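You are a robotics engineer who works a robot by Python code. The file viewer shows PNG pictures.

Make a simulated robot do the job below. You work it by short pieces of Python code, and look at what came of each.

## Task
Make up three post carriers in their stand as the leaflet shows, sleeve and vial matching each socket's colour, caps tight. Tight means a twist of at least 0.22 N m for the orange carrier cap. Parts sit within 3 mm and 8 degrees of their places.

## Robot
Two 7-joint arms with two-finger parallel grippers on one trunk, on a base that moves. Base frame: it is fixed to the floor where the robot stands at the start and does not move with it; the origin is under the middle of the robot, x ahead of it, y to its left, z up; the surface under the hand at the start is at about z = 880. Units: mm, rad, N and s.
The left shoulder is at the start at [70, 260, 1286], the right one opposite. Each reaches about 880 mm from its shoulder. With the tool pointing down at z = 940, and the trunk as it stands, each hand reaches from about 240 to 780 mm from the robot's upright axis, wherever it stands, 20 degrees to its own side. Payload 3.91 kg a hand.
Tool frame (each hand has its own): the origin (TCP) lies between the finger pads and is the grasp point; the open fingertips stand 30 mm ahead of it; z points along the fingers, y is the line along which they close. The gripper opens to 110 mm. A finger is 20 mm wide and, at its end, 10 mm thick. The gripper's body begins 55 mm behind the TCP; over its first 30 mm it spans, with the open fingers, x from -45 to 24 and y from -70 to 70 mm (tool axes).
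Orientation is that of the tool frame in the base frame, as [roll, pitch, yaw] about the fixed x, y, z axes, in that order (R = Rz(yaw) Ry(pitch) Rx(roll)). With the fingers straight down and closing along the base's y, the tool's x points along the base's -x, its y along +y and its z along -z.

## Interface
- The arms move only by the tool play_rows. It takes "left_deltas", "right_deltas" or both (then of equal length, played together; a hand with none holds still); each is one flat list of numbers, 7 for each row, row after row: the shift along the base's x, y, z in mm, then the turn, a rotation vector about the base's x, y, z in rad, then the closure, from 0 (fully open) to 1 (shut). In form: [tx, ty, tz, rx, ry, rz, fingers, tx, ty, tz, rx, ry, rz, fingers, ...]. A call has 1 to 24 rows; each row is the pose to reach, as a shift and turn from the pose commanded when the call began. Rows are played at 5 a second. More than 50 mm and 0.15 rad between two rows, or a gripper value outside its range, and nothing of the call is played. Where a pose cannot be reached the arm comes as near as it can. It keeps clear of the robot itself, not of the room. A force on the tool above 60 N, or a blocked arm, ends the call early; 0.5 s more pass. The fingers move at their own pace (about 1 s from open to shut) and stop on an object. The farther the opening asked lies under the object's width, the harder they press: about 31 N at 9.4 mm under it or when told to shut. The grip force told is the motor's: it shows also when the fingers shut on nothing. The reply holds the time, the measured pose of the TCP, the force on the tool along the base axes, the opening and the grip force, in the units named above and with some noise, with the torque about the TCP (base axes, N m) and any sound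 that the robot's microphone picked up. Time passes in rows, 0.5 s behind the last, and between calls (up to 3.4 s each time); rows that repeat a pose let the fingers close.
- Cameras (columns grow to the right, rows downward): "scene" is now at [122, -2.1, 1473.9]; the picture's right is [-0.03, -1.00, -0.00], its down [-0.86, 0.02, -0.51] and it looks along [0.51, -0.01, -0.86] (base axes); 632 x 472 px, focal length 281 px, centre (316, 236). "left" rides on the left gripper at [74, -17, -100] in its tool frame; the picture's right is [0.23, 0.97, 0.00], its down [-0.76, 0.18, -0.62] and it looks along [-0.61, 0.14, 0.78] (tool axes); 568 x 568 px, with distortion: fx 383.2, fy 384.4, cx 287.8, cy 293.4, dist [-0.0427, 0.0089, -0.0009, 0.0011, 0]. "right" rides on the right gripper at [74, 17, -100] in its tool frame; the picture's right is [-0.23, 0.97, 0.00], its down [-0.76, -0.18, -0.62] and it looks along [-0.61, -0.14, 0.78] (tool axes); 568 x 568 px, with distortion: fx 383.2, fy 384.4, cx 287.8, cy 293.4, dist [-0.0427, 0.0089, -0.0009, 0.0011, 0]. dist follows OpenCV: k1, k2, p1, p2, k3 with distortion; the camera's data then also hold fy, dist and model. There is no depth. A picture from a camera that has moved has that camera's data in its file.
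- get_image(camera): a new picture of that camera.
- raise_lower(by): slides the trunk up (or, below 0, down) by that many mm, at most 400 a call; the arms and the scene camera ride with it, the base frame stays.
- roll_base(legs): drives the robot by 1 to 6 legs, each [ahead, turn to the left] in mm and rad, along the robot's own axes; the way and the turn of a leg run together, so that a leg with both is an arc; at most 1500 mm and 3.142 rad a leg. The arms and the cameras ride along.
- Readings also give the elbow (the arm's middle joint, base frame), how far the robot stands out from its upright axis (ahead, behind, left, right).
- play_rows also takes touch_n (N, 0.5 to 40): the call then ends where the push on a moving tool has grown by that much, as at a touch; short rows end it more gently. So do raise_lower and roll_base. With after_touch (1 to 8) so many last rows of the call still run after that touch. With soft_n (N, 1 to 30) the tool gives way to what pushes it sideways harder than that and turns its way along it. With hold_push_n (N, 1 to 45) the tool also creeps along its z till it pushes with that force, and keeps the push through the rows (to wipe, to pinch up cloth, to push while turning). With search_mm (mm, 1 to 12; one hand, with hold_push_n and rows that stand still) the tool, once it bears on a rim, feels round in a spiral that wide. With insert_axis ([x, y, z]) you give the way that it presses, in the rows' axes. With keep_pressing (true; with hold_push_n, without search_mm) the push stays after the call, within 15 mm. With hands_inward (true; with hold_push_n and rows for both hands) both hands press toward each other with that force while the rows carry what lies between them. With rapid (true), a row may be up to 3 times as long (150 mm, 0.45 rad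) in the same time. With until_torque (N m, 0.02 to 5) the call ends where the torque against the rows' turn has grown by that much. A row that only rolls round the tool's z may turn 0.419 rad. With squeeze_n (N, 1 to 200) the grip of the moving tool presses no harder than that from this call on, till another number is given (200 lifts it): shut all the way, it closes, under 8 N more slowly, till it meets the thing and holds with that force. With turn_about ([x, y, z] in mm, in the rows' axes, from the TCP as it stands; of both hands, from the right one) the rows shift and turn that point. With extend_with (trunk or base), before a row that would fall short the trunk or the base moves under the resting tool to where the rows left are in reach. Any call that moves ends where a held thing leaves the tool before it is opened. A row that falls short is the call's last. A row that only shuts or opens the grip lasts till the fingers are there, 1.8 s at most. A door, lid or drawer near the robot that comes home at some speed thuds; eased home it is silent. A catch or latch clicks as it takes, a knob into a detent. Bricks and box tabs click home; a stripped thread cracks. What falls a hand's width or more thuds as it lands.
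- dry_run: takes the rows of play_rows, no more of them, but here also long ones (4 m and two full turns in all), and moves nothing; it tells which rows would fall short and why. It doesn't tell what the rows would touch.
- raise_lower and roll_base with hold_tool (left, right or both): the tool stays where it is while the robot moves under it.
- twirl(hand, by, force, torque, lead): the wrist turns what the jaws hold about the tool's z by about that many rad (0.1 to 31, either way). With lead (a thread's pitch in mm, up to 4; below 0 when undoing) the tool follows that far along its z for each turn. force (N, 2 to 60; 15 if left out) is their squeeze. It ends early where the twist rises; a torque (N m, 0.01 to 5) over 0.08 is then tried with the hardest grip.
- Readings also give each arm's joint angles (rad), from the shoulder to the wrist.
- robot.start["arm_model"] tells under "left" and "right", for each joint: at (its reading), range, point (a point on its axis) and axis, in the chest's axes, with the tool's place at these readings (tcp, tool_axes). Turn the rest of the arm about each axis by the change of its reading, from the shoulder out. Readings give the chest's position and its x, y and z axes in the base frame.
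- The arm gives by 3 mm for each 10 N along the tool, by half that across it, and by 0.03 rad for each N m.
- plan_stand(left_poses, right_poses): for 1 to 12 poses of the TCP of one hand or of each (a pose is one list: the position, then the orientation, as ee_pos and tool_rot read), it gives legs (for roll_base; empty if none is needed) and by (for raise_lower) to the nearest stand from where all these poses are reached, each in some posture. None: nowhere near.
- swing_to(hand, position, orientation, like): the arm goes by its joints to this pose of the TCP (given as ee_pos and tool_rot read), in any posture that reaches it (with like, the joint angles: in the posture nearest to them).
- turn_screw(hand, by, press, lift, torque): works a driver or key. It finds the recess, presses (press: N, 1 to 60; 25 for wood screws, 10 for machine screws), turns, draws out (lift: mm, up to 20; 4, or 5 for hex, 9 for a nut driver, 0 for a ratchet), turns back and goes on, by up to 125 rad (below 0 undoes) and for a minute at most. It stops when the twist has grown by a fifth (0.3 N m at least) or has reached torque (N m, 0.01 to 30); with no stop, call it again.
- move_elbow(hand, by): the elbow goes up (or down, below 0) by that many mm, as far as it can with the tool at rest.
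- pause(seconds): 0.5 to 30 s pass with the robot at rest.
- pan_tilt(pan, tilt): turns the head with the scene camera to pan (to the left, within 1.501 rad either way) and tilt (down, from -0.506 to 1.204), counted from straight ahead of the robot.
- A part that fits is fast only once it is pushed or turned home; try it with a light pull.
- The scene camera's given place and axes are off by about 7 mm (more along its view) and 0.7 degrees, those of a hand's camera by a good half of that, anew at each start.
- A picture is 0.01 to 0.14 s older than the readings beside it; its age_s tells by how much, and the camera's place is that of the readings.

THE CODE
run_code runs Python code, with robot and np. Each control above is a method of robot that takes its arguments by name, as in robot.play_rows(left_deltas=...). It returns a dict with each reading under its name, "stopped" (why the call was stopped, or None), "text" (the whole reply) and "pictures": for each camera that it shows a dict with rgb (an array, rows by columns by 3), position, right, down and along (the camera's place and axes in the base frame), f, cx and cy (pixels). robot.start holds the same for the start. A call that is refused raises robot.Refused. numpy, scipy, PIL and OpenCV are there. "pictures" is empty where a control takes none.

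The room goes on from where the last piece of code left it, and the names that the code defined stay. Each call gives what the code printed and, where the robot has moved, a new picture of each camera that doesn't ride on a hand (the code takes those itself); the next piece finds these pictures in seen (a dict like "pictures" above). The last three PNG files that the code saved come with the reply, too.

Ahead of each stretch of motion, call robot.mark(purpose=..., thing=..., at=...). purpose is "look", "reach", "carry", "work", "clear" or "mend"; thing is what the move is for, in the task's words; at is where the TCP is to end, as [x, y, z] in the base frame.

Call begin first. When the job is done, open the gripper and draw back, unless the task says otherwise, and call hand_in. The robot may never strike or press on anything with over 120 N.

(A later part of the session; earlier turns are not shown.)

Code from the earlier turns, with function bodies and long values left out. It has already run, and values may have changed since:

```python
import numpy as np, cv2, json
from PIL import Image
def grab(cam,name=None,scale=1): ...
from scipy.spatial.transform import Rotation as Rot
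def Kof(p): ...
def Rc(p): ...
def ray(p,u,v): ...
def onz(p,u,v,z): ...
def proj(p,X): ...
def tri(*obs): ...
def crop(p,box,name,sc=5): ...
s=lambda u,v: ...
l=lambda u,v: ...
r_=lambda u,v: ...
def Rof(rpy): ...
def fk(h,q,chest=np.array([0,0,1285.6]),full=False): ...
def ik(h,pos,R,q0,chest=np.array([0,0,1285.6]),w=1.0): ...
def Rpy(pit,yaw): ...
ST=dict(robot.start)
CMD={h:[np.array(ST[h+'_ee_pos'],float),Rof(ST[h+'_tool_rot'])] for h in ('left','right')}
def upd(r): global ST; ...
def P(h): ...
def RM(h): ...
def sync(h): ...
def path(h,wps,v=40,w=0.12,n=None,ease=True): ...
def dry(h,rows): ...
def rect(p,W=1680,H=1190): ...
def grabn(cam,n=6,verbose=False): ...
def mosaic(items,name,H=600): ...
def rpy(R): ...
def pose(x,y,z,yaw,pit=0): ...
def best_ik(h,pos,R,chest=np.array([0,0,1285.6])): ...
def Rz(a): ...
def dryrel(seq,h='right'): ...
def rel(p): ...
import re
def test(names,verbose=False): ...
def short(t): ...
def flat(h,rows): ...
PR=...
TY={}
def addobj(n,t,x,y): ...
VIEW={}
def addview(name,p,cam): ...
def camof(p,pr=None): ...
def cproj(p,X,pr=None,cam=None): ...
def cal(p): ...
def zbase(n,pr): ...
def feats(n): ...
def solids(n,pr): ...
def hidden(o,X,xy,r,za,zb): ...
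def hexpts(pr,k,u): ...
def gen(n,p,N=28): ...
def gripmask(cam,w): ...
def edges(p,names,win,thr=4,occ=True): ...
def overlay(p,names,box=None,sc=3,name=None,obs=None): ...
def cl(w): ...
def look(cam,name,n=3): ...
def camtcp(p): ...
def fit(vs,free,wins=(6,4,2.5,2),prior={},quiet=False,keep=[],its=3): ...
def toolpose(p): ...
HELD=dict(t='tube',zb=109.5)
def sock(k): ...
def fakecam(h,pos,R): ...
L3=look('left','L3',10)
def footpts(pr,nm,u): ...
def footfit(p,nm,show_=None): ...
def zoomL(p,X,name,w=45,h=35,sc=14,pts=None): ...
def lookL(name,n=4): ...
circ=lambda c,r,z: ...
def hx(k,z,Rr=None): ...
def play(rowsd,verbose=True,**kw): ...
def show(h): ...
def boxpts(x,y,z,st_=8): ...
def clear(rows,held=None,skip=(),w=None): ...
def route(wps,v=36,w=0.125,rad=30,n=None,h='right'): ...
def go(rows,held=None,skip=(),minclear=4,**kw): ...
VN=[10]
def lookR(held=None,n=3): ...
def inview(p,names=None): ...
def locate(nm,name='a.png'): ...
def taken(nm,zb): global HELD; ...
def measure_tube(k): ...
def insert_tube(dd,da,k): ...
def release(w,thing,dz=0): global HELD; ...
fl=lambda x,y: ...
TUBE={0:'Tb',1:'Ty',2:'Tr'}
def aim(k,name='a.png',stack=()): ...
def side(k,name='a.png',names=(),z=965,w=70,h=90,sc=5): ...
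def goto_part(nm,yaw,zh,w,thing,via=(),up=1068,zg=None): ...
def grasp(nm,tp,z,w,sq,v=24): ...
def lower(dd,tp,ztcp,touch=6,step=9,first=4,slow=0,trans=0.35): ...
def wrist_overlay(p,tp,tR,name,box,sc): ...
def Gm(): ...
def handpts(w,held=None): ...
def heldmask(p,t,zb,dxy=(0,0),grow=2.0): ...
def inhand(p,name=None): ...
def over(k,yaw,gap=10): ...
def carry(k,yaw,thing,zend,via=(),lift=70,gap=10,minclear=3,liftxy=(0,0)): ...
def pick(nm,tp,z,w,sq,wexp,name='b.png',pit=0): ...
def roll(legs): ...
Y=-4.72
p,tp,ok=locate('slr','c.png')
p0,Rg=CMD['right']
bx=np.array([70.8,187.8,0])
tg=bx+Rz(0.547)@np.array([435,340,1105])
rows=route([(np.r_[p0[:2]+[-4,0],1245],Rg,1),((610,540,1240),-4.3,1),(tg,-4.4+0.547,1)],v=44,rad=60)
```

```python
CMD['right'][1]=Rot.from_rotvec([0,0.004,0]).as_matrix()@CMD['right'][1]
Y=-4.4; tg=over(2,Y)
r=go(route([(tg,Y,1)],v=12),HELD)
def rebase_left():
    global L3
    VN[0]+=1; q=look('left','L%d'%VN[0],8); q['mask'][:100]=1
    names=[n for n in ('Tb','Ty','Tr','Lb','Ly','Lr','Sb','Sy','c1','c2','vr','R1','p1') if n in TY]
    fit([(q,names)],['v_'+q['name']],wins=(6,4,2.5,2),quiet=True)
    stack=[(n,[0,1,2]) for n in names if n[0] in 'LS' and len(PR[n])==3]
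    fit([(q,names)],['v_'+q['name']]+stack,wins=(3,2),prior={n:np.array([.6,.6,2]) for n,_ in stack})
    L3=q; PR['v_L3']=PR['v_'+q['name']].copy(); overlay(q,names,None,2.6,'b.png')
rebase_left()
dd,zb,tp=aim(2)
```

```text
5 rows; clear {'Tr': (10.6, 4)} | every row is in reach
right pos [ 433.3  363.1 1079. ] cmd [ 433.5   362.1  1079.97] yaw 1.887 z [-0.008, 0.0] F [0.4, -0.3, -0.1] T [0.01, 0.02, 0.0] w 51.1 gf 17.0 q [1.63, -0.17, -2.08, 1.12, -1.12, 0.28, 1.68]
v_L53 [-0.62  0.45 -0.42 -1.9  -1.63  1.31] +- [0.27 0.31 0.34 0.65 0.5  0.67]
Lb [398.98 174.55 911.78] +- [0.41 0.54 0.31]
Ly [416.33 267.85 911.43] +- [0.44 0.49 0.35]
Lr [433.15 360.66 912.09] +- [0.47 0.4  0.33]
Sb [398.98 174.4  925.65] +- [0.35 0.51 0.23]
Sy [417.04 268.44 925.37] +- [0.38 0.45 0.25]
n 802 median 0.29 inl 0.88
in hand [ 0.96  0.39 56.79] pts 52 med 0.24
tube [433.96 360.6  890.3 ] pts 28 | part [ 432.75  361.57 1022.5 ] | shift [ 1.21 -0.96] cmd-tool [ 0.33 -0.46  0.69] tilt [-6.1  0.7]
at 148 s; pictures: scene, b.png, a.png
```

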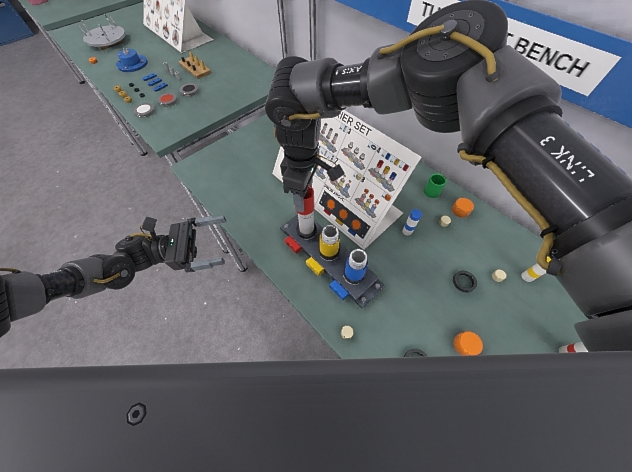

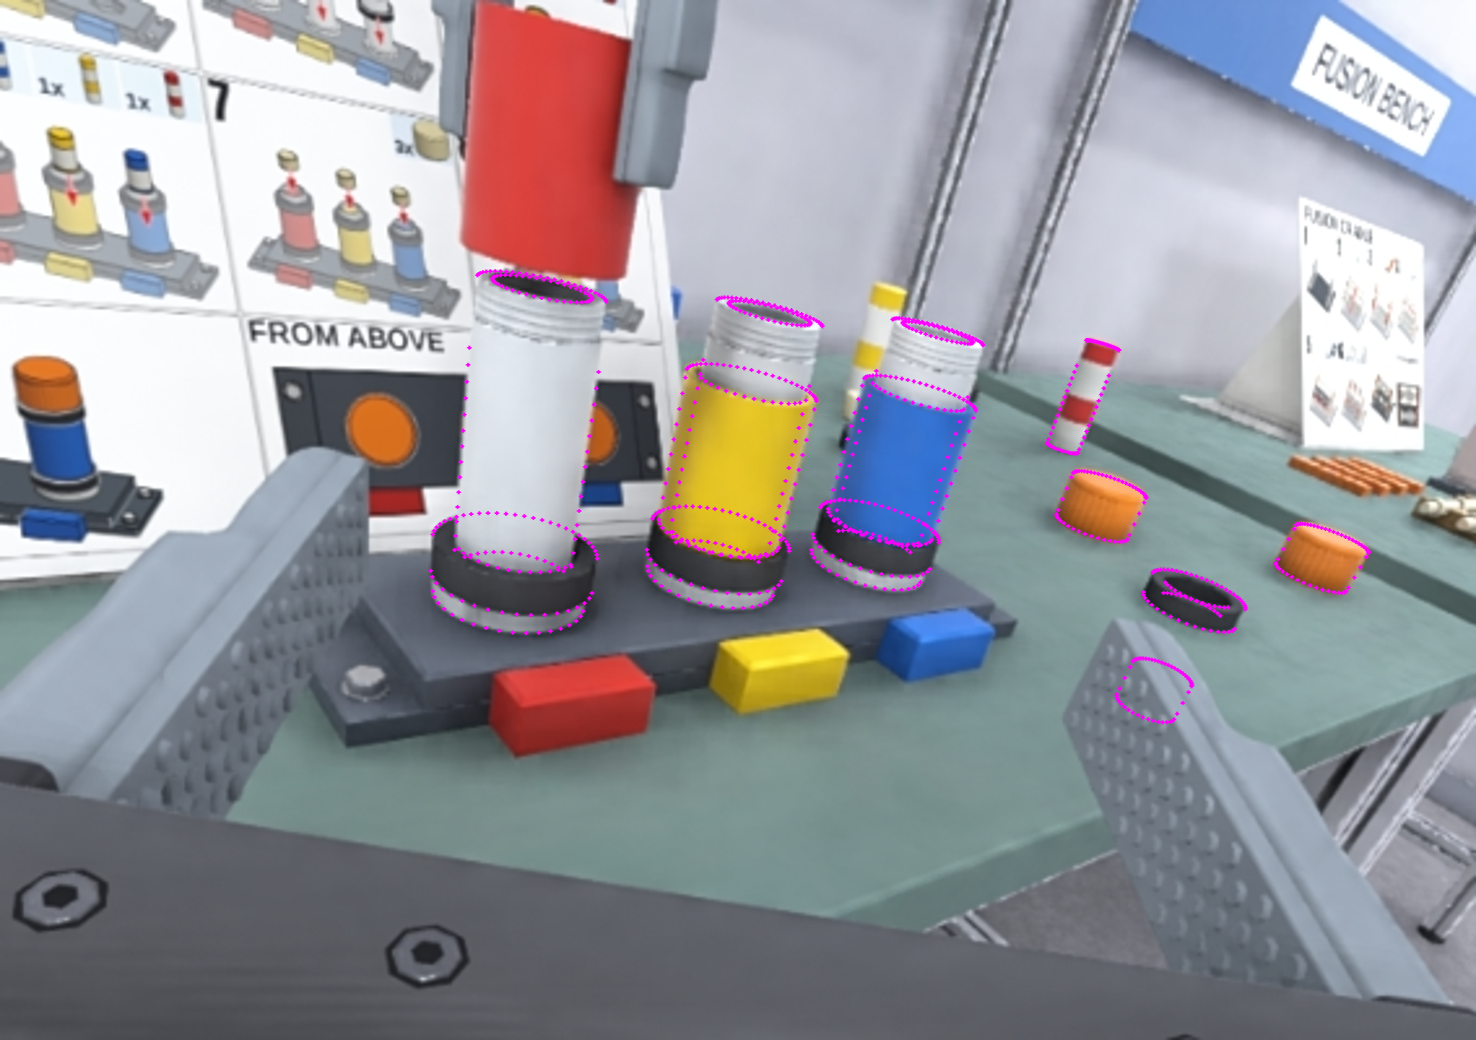

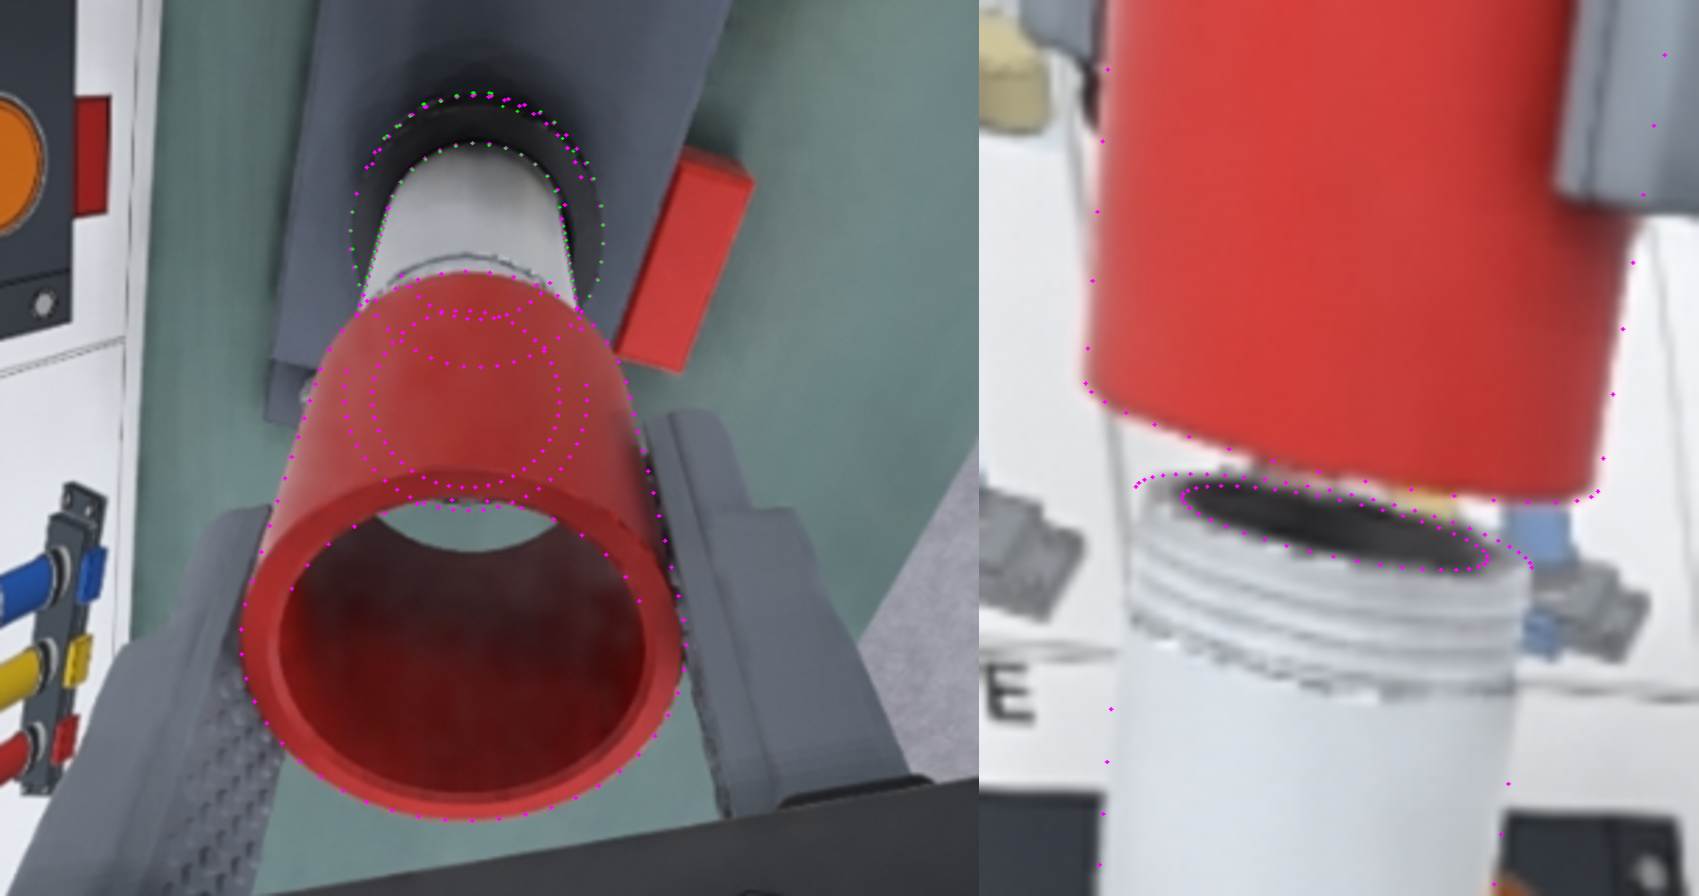

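```python
r=lower(dd*.8,tp,925.3+HELD['zb']-3,slow=7.5,trans=0.15)
addobj('Sr','sleeve',0,0); PR['Sr']=np.r_[PR['Tr'][:2],925.4]
q=side(2,names=['Sr'])
```

```text
>> stopped in row 14 (right hand): the force on the tool changed by as much as was asked; the commanded pose now lies on the row's line, as far along as the tool got
right pos [432.5 361.5 983.6] cmd [434.14 361.79 983.59] yaw 1.886 z [-0.004, -0.0] F [-0.2, -0.8, 0.5] T [0.04, -0.04, -0.01] w 51.1 gf 17.4 q [1.44, -0.23, -2.17, 0.9, -1.03, 0.24, 1.58]
at 153 s; pictures: scene, a.png
```

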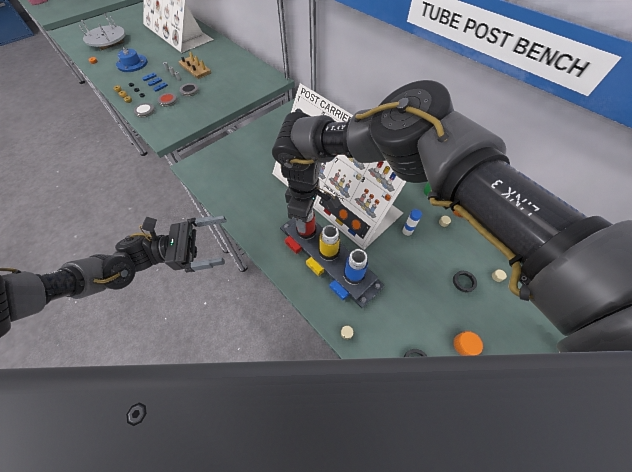

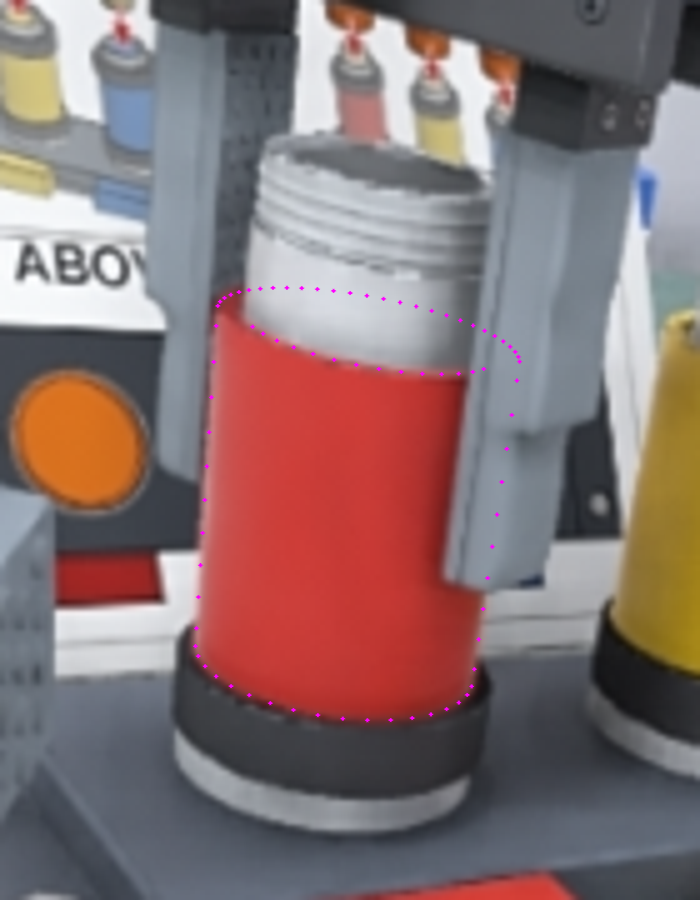

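```python
release(68,'red sleeve'); CMD['right'][0]=CMD['right'][0]-[0,0,1]
Y=-4.4
goto_part('R3',Y,948,78,'upper ring for the red carrier',via=[((470,150,1068),Y)])
p,tp,ok=locate('R3','c.png'); assert ok
pick('R3',tp,913.0,76,14,58.4,None)
carry(2,Y,'upper ring onto the red carrier',1019,via=[((465,130,1078),Y)],lift=70)
dd,zb,tp=aim(2)
```

```text
17 rows; clear {'Sr': (7.6, 0), 'Tr': (12.4, 1), 'Tb': (24.0, 7), 'Ty': (24.8, 3)} | every row is in reach
right pos [569.4 -78.6 949. ] cmd [569.68 -77.59 948.  ] yaw 1.884 z [-0.003, -0.002] F [0.6, 0.1, -0.2] T [0.0, -0.01, -0.03] w 78.4 gf 0.0 q [1.37, 0.99, -2.12, 1.83, -0.9, -0.27, 1.12]
R3 [569.89 -78.29] moved [ 0.21 -0.69] edge pts 70 med 0.24 | tool [568.94 -78.07 950.39] cmd-tool [ 0.74  0.48 -2.39] tilt [-6.3 -4. ]
clear {'table': (1.8, 3), 'R3': (8.2, 3)}
right pos [568.7 -79.2 911.7] cmd [570.07 -78.17 911.8 ] yaw 1.885 z [-0.001, 0.003] F [0.2, -0.2, 0.3] T [0.01, -0.01, -0.01] w 58.2 gf 12.1 q [1.28, 0.96, -2.11, 1.74, -0.81, -0.29, 1.07]
in hand [-0.28  0.42 31.86] pts 59 med 0.15
16 rows; clear {'table': (11.0, 0), 'Tr': (12.7, 15)} | every row is in reach
right pos [ 437.5  359.1 1057. ] cmd [ 434.45  360.47 1054.96] yaw 1.885 z [-0.001, 0.003] F [-0.3, 0.8, 0.2] T [-0.02, 0.01, 0.01] w 58.2 gf 12.0 q [1.53, -0.15, -1.96, 1.04, -1.22, 0.15, 1.58]
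in hand [-0.42  0.35 31.99] pts 61 med 0.15
tube [433.86 360.29 890.3 ] pts 52 | part [ 436.69  359.32 1024.21] | shift [-2.83  0.97] cmd-tool [-2.7   1.42 -1.25] tilt [ 0.1 -0.6]
at 164 s; pictures: scene, c.png, a.png
```

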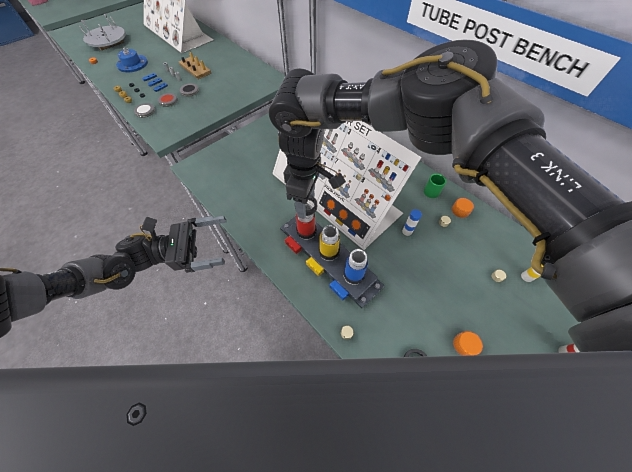

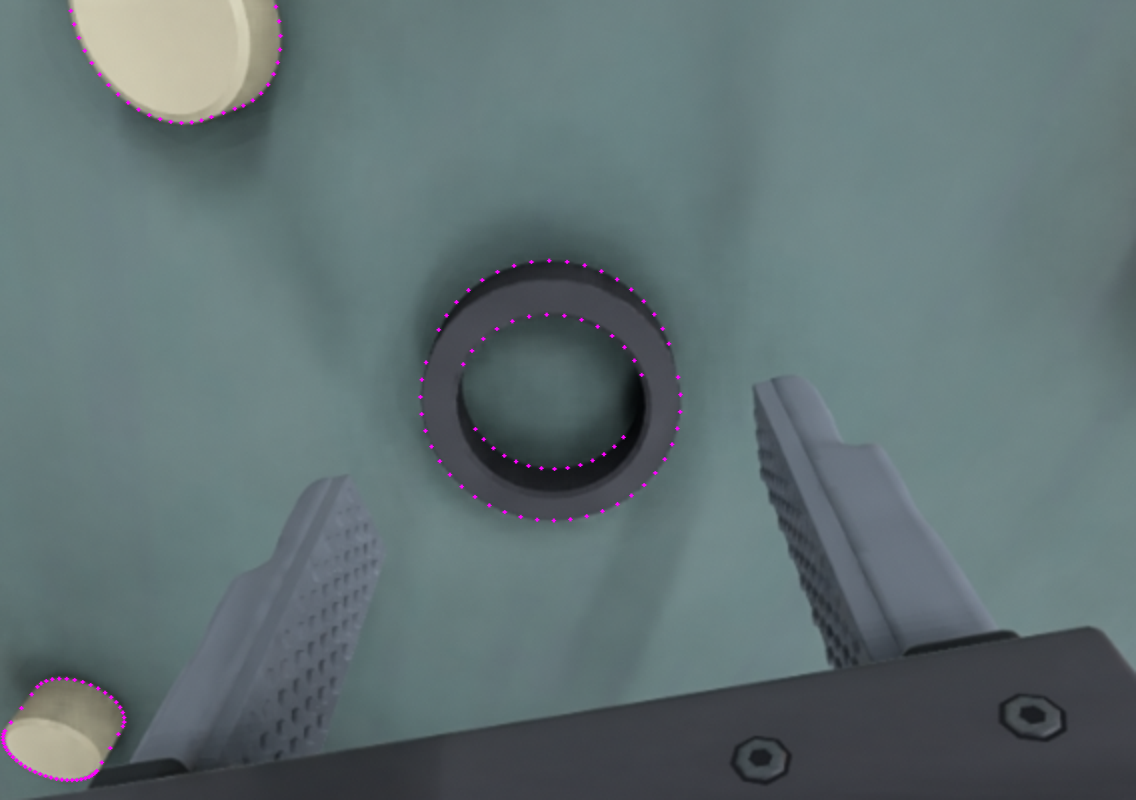

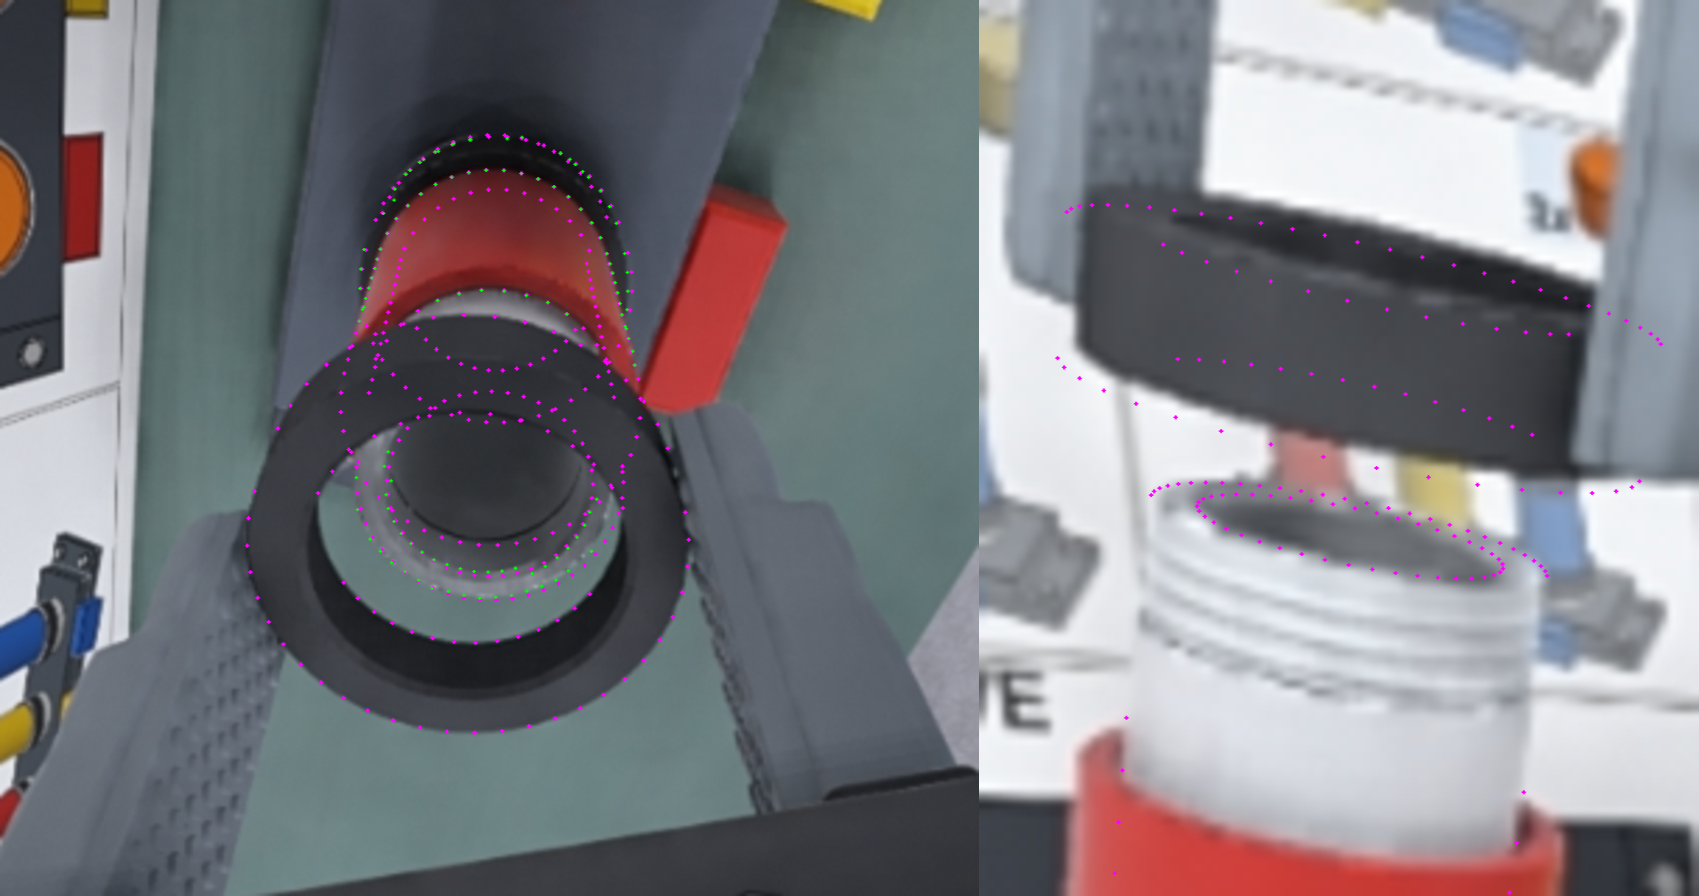

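```python
dd,zb,tp=aim(2)
print([ (robot.get_image(camera='right')['pictures']['right']['age_s']) for i in range(3)])
```

```text
in hand [-0.42  0.35 32.  ] pts 61 med 0.15
tube [433.79 360.03 890.3 ] pts 52 | part [ 436.7   359.4  1023.87] | shift [-2.91  0.64] cmd-tool [-2.71  1.36 -0.91] tilt [ 0.1 -0.5]
[0.128, 0.128, 0.128]
at 164 s; pictures: a.png
```

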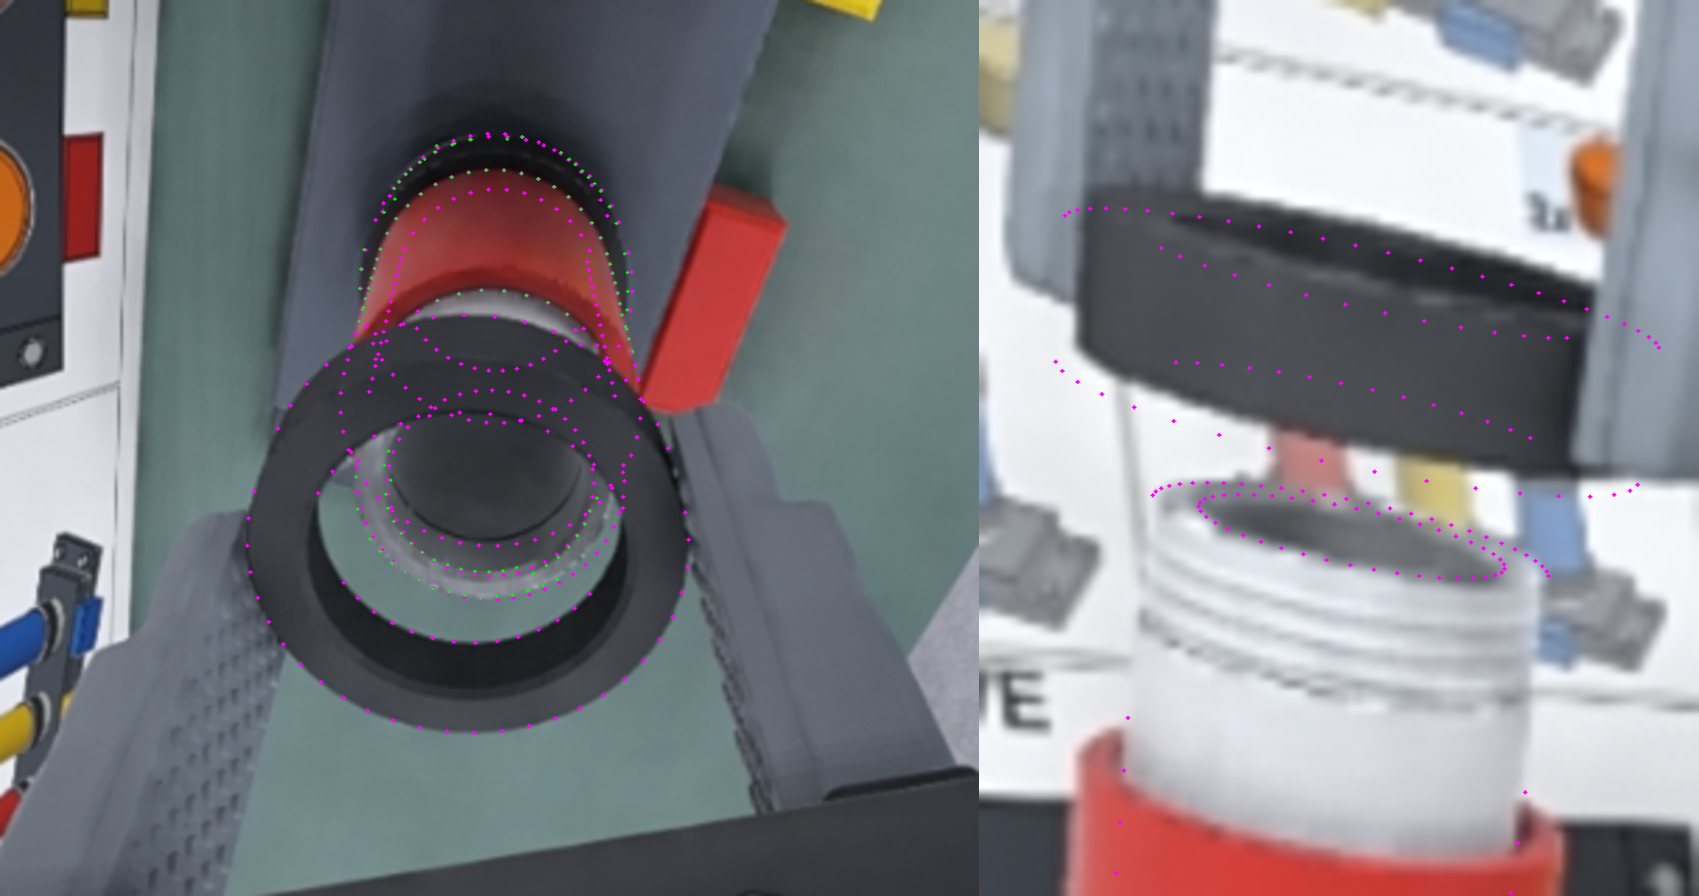

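```python
upd(robot.pause(seconds=0.5)); show('right')
dd,zb,tp=aim(2)
```

```text
right pos [ 437.4  359.1 1057.3] cmd [ 434.45  360.47 1054.96] yaw 1.885 z [-0.001, 0.003] F [-0.1, 0.3, -0.5] T [0.0, -0.02, -0.01] w 58.2 gf 11.2 q [1.53, -0.15, -1.96, 1.05, -1.22, 0.15, 1.58]
in hand [-0.41  0.35 31.98] pts 62 med 0.16
tube [434.32 359.98 890.3 ] pts 56 | part [ 436.39  359.53 1023.8 ] | shift [-2.07  0.45] cmd-tool [-2.4   1.22 -0.83] tilt [ 0.3 -0.2]
at 164 s; pictures: scene, a.png
```

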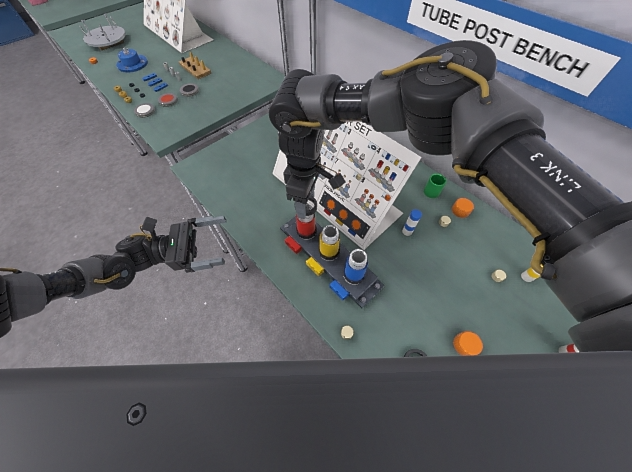

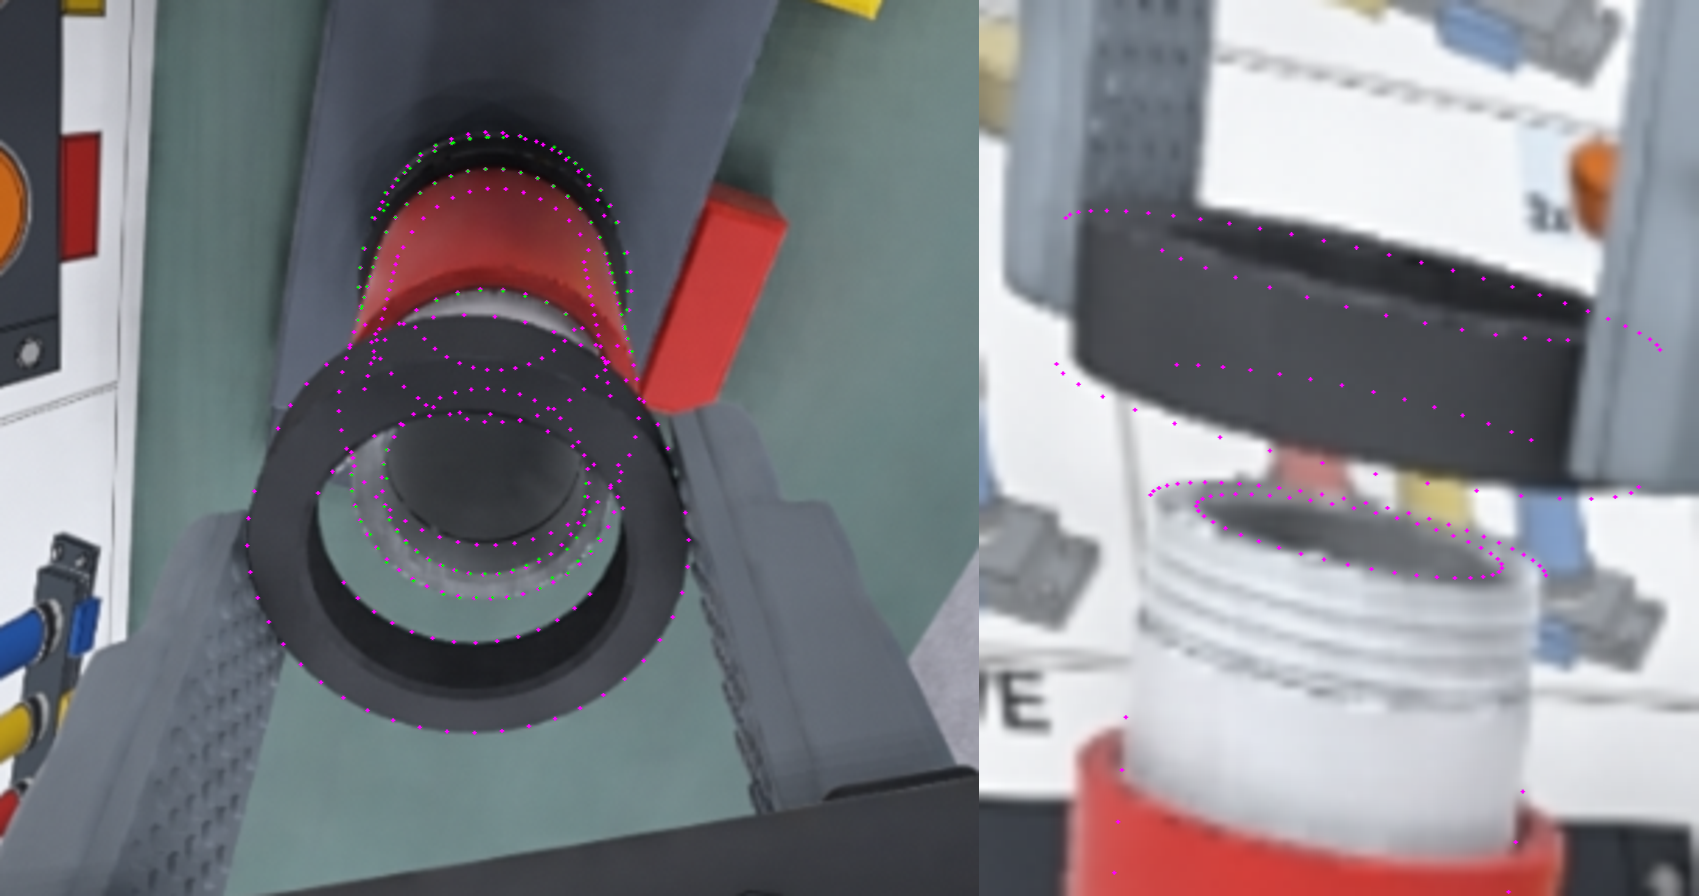

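```python
pr_=VIEW['R%d'%(VN[0]-1)]; pl_=VIEW['L%d'%VN[0]]
print(pr_['age_s'],pl_['age_s'],PR['v_'+pr_['name']],PR['v_'+pl_['name']],PR['v_L3'])
g=lambda im:(255*(im/255.)**0.6).astype(np.uint8)
crop(g(pr_['rgb']),(180,90,380,330),'a.png',5)
u=cproj(pl_,np.r_[PR['Tr'][:2],1010])[0].astype(int); crop(g(pl_['rgb']),(u[0]-65,u[1]-60,u[0]+65,u[1]+50),'b.png',10); print(u)
```

```text
0.138 0.112 [-0.16 -0.74  0.18  0.43 -0.39 -0.04] [-0.26  0.08  0.17 -1.78 -1.54  1.79] [-0.62  0.45 -0.42 -1.9  -1.63  1.31]
[207 114]
at 164 s; pictures: a.png, b.png
```

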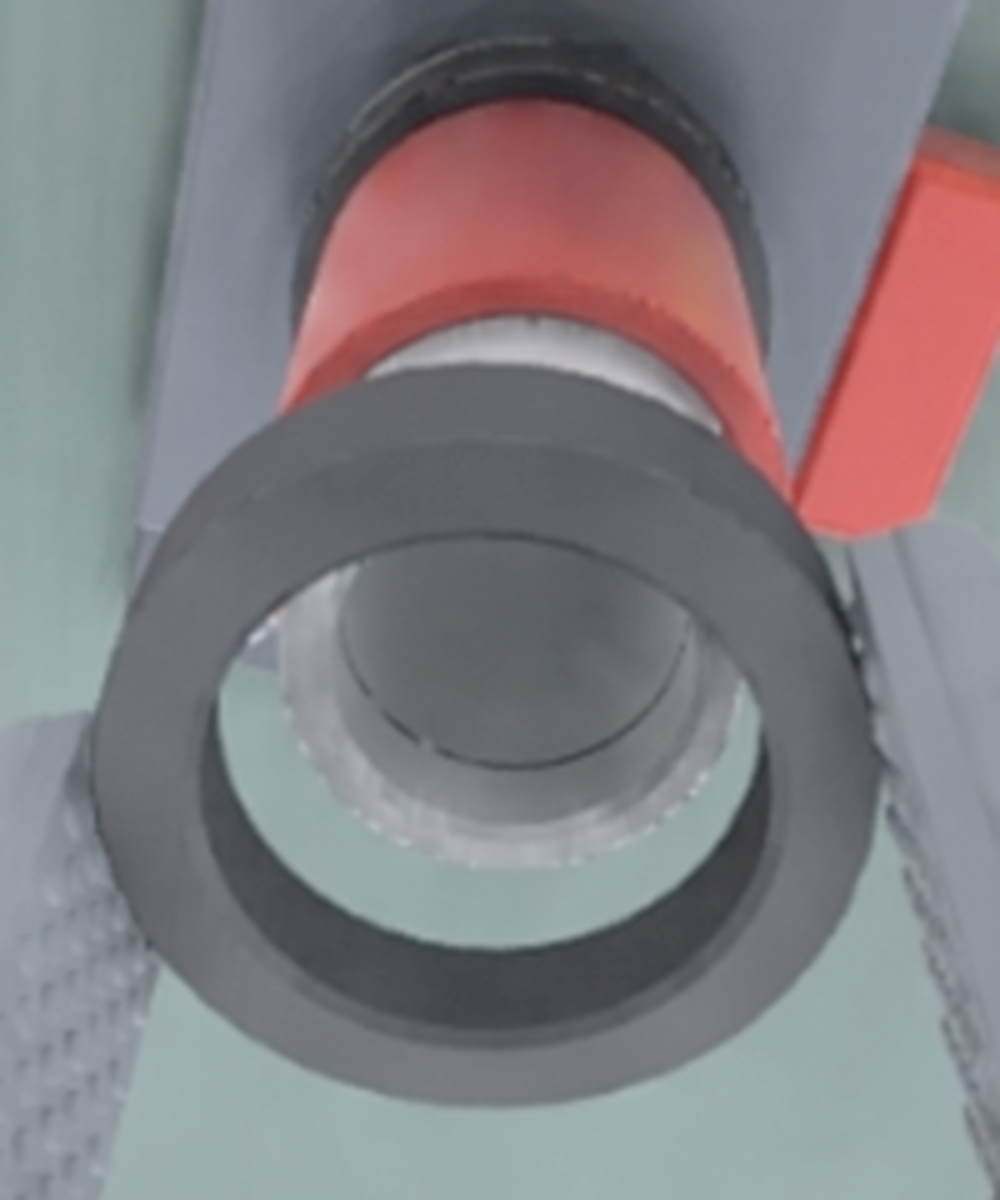

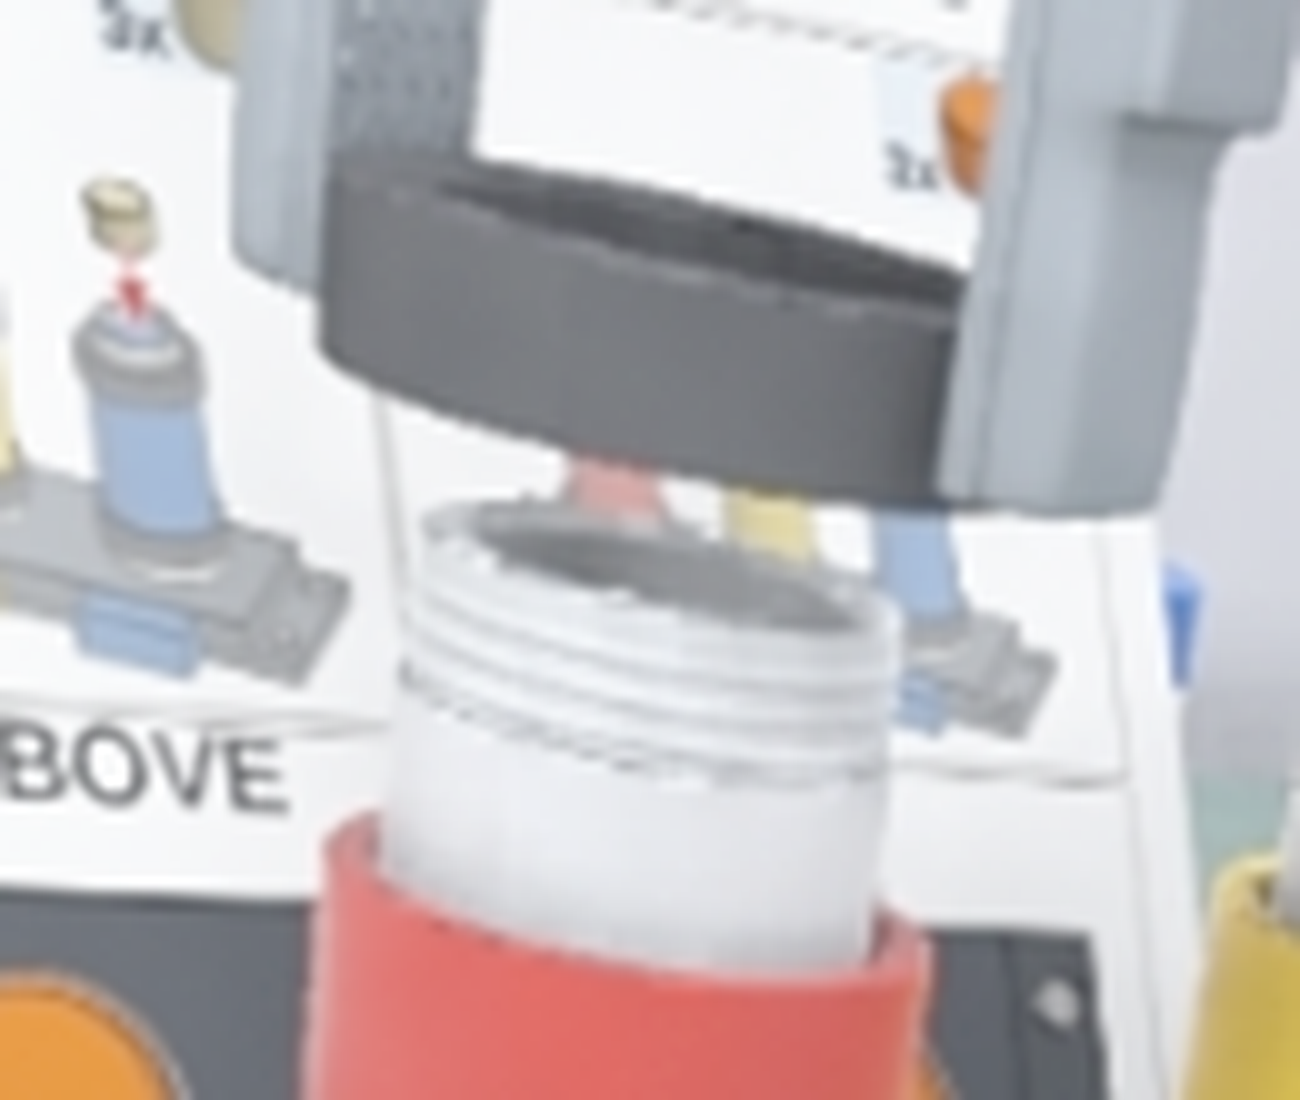

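```python
def fingers_mask(q,tp,tR,w):
    m=q['mask'].copy()
    for sg in (-1,1):
        for (xa,ya,yb,za,zb) in ((11,0,12,-10,31),(12,0,19,-58,8)):
            B=tp+np.array([[x,sg*(w/2+y),z] for x in(-xa,xa) for y in (ya,yb) for z in (za,zb)])@tR.T
            if np.linalg.norm(B.mean(0)-q['position'])<np.linalg.norm(tp+tR@[0,0,(za+zb)/2]-q['position'])+5:
                cv2.fillConvexPoly(m,cv2.convexHull(cproj(q,B).round().astype(np.int32)),1)
    return m
def aim(k,name='a.png'):
    p=lookR(); h=inhand(p); heldmask(p,HELD['t'],HELD['zb'],HELD['dxy']); T=TUBE[k]
    oth=[n for n in inview(p) if n!=T]; loose=[n for n in oth if len(PR[n])==3 and TY[n]!='tube']
    fit([(p,oth+[T])],['v_'+p['name']],wins=(7,4,2.5),quiet=True)
    tp,tR=toolpose(p); H0=tp+tR@h
    VN[0]+=1; q=lookL('L%d'%VN[0],6); q['mask']=fingers_mask(q,tp,tR,ST['right_width'])
    Ln=[n for n in TY if len(PR[n])==3 or n in('c1','c2','vr','R1')]
    TY['H']=HELD['t']; PR['H']=H0.copy(); q['objs']=list(TY)
    fit([(q,Ln)],['v_'+q['name']],wins=(3,2),quiet=True)
    ph_=dict(p); ph_['mask']=p['mask0']; ph_['objs']=[]; qh=dict(q); qh['objs']=[]
    loose=[n for n in Ln if len(PR[n])==3 and TY[n]!='tube']
    ob=fit([(p,oth+[T]),(ph_,['H']),(q,Ln),(qh,['H'])],['v_'+p['name'],'v_'+q['name'],(T,[0,1]),'H']+[(n,[0,1]) for n in loose],wins=(3.5,2.5,2),prior={T:.4,'H':2.,**{n:.5 for n in loose}},quiet=True)
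    tp,tR=toolpose(p); H=PR['H'].copy(); dd=np.r_[PR[T][:2]-H[:2],0]
    print('tube',PR[T],'| part',H,'(hand camera alone',H0,') | shift',dd[:2],'cmd-tool',CMD['right'][0]-tp,'tilt',(tR[:2,2]*1000).round(1))
    im1=overlay(p,[T,'H'],(110,50,460,370),2.8)
    u=cproj(q,np.r_[H[:2],1020])[0].astype(int); im2=overlay(q,[T,'H'],(u[0]-45,u[1]-56,u[0]+45,u[1]+56),8)
    TY.pop('H'); Image.fromarray(np.hstack([im1[:896],im2[:896]])).save(name)
    return dd,H[2],tp
PR['Tr'][:2]=[433.6,361]
dd,zb,tp=aim(2)
```

```text
in hand [-0.4   0.35 31.97] pts 61 med 0.17
tube [433.84 361.04 890.3 ] | part [ 436.03  359.51 1025.11] (hand camera alone [ 436.41  359.54 1024.12] ) | shift [-2.19  1.53] cmd-tool [-2.02  1.19 -2.06] tilt [ 0.3 -0.2]
at 164 s; pictures: a.png
```

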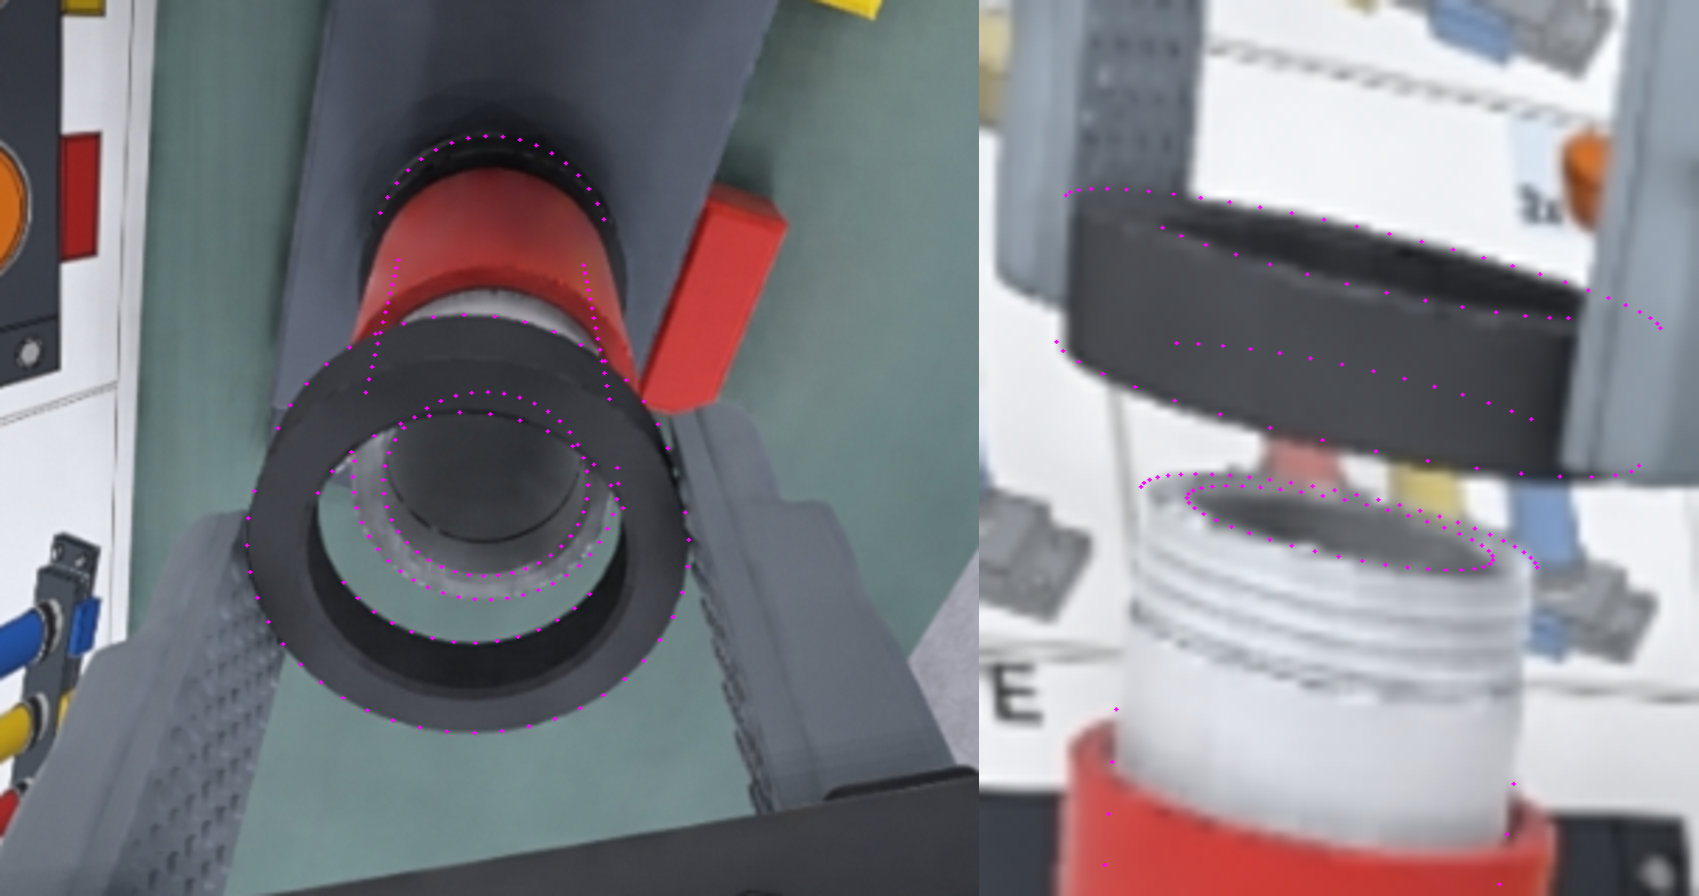

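```python
def seat(dd,zb,tp,zseat,over_=3,touch=5,slow=7.5,trans=0.15,step=9):
    return lower(dd,tp,tp[2]-(zb-zseat)-over_,touch=touch,slow=slow,trans=trans,step=step)
r=seat(dd,zb,tp,985.6)
addobj('Ur','ring',0,0); PR['Ur']=np.r_[PR['Tr'][:2],985.7]
release(76,'upper ring on the red carrier'); 
q=side(2,names=['Ur'])
```

```text
>> stopped in row 8 (right hand): the force on the tool changed by as much as was asked; the commanded pose now lies on the row's line, as far along as the tool got
right pos [ 433.1  361.6 1019.7] cmd [ 434.28  360.81 1019.76] yaw 1.885 z [0.001, 0.001] F [0.6, 0.6, 0.0] T [0.03, -0.03, 0.01] w 58.2 gf 12.4 q [1.46, -0.18, -2.0, 0.96, -1.17, 0.13, 1.54]
at 168 s; pictures: scene, a.png
```

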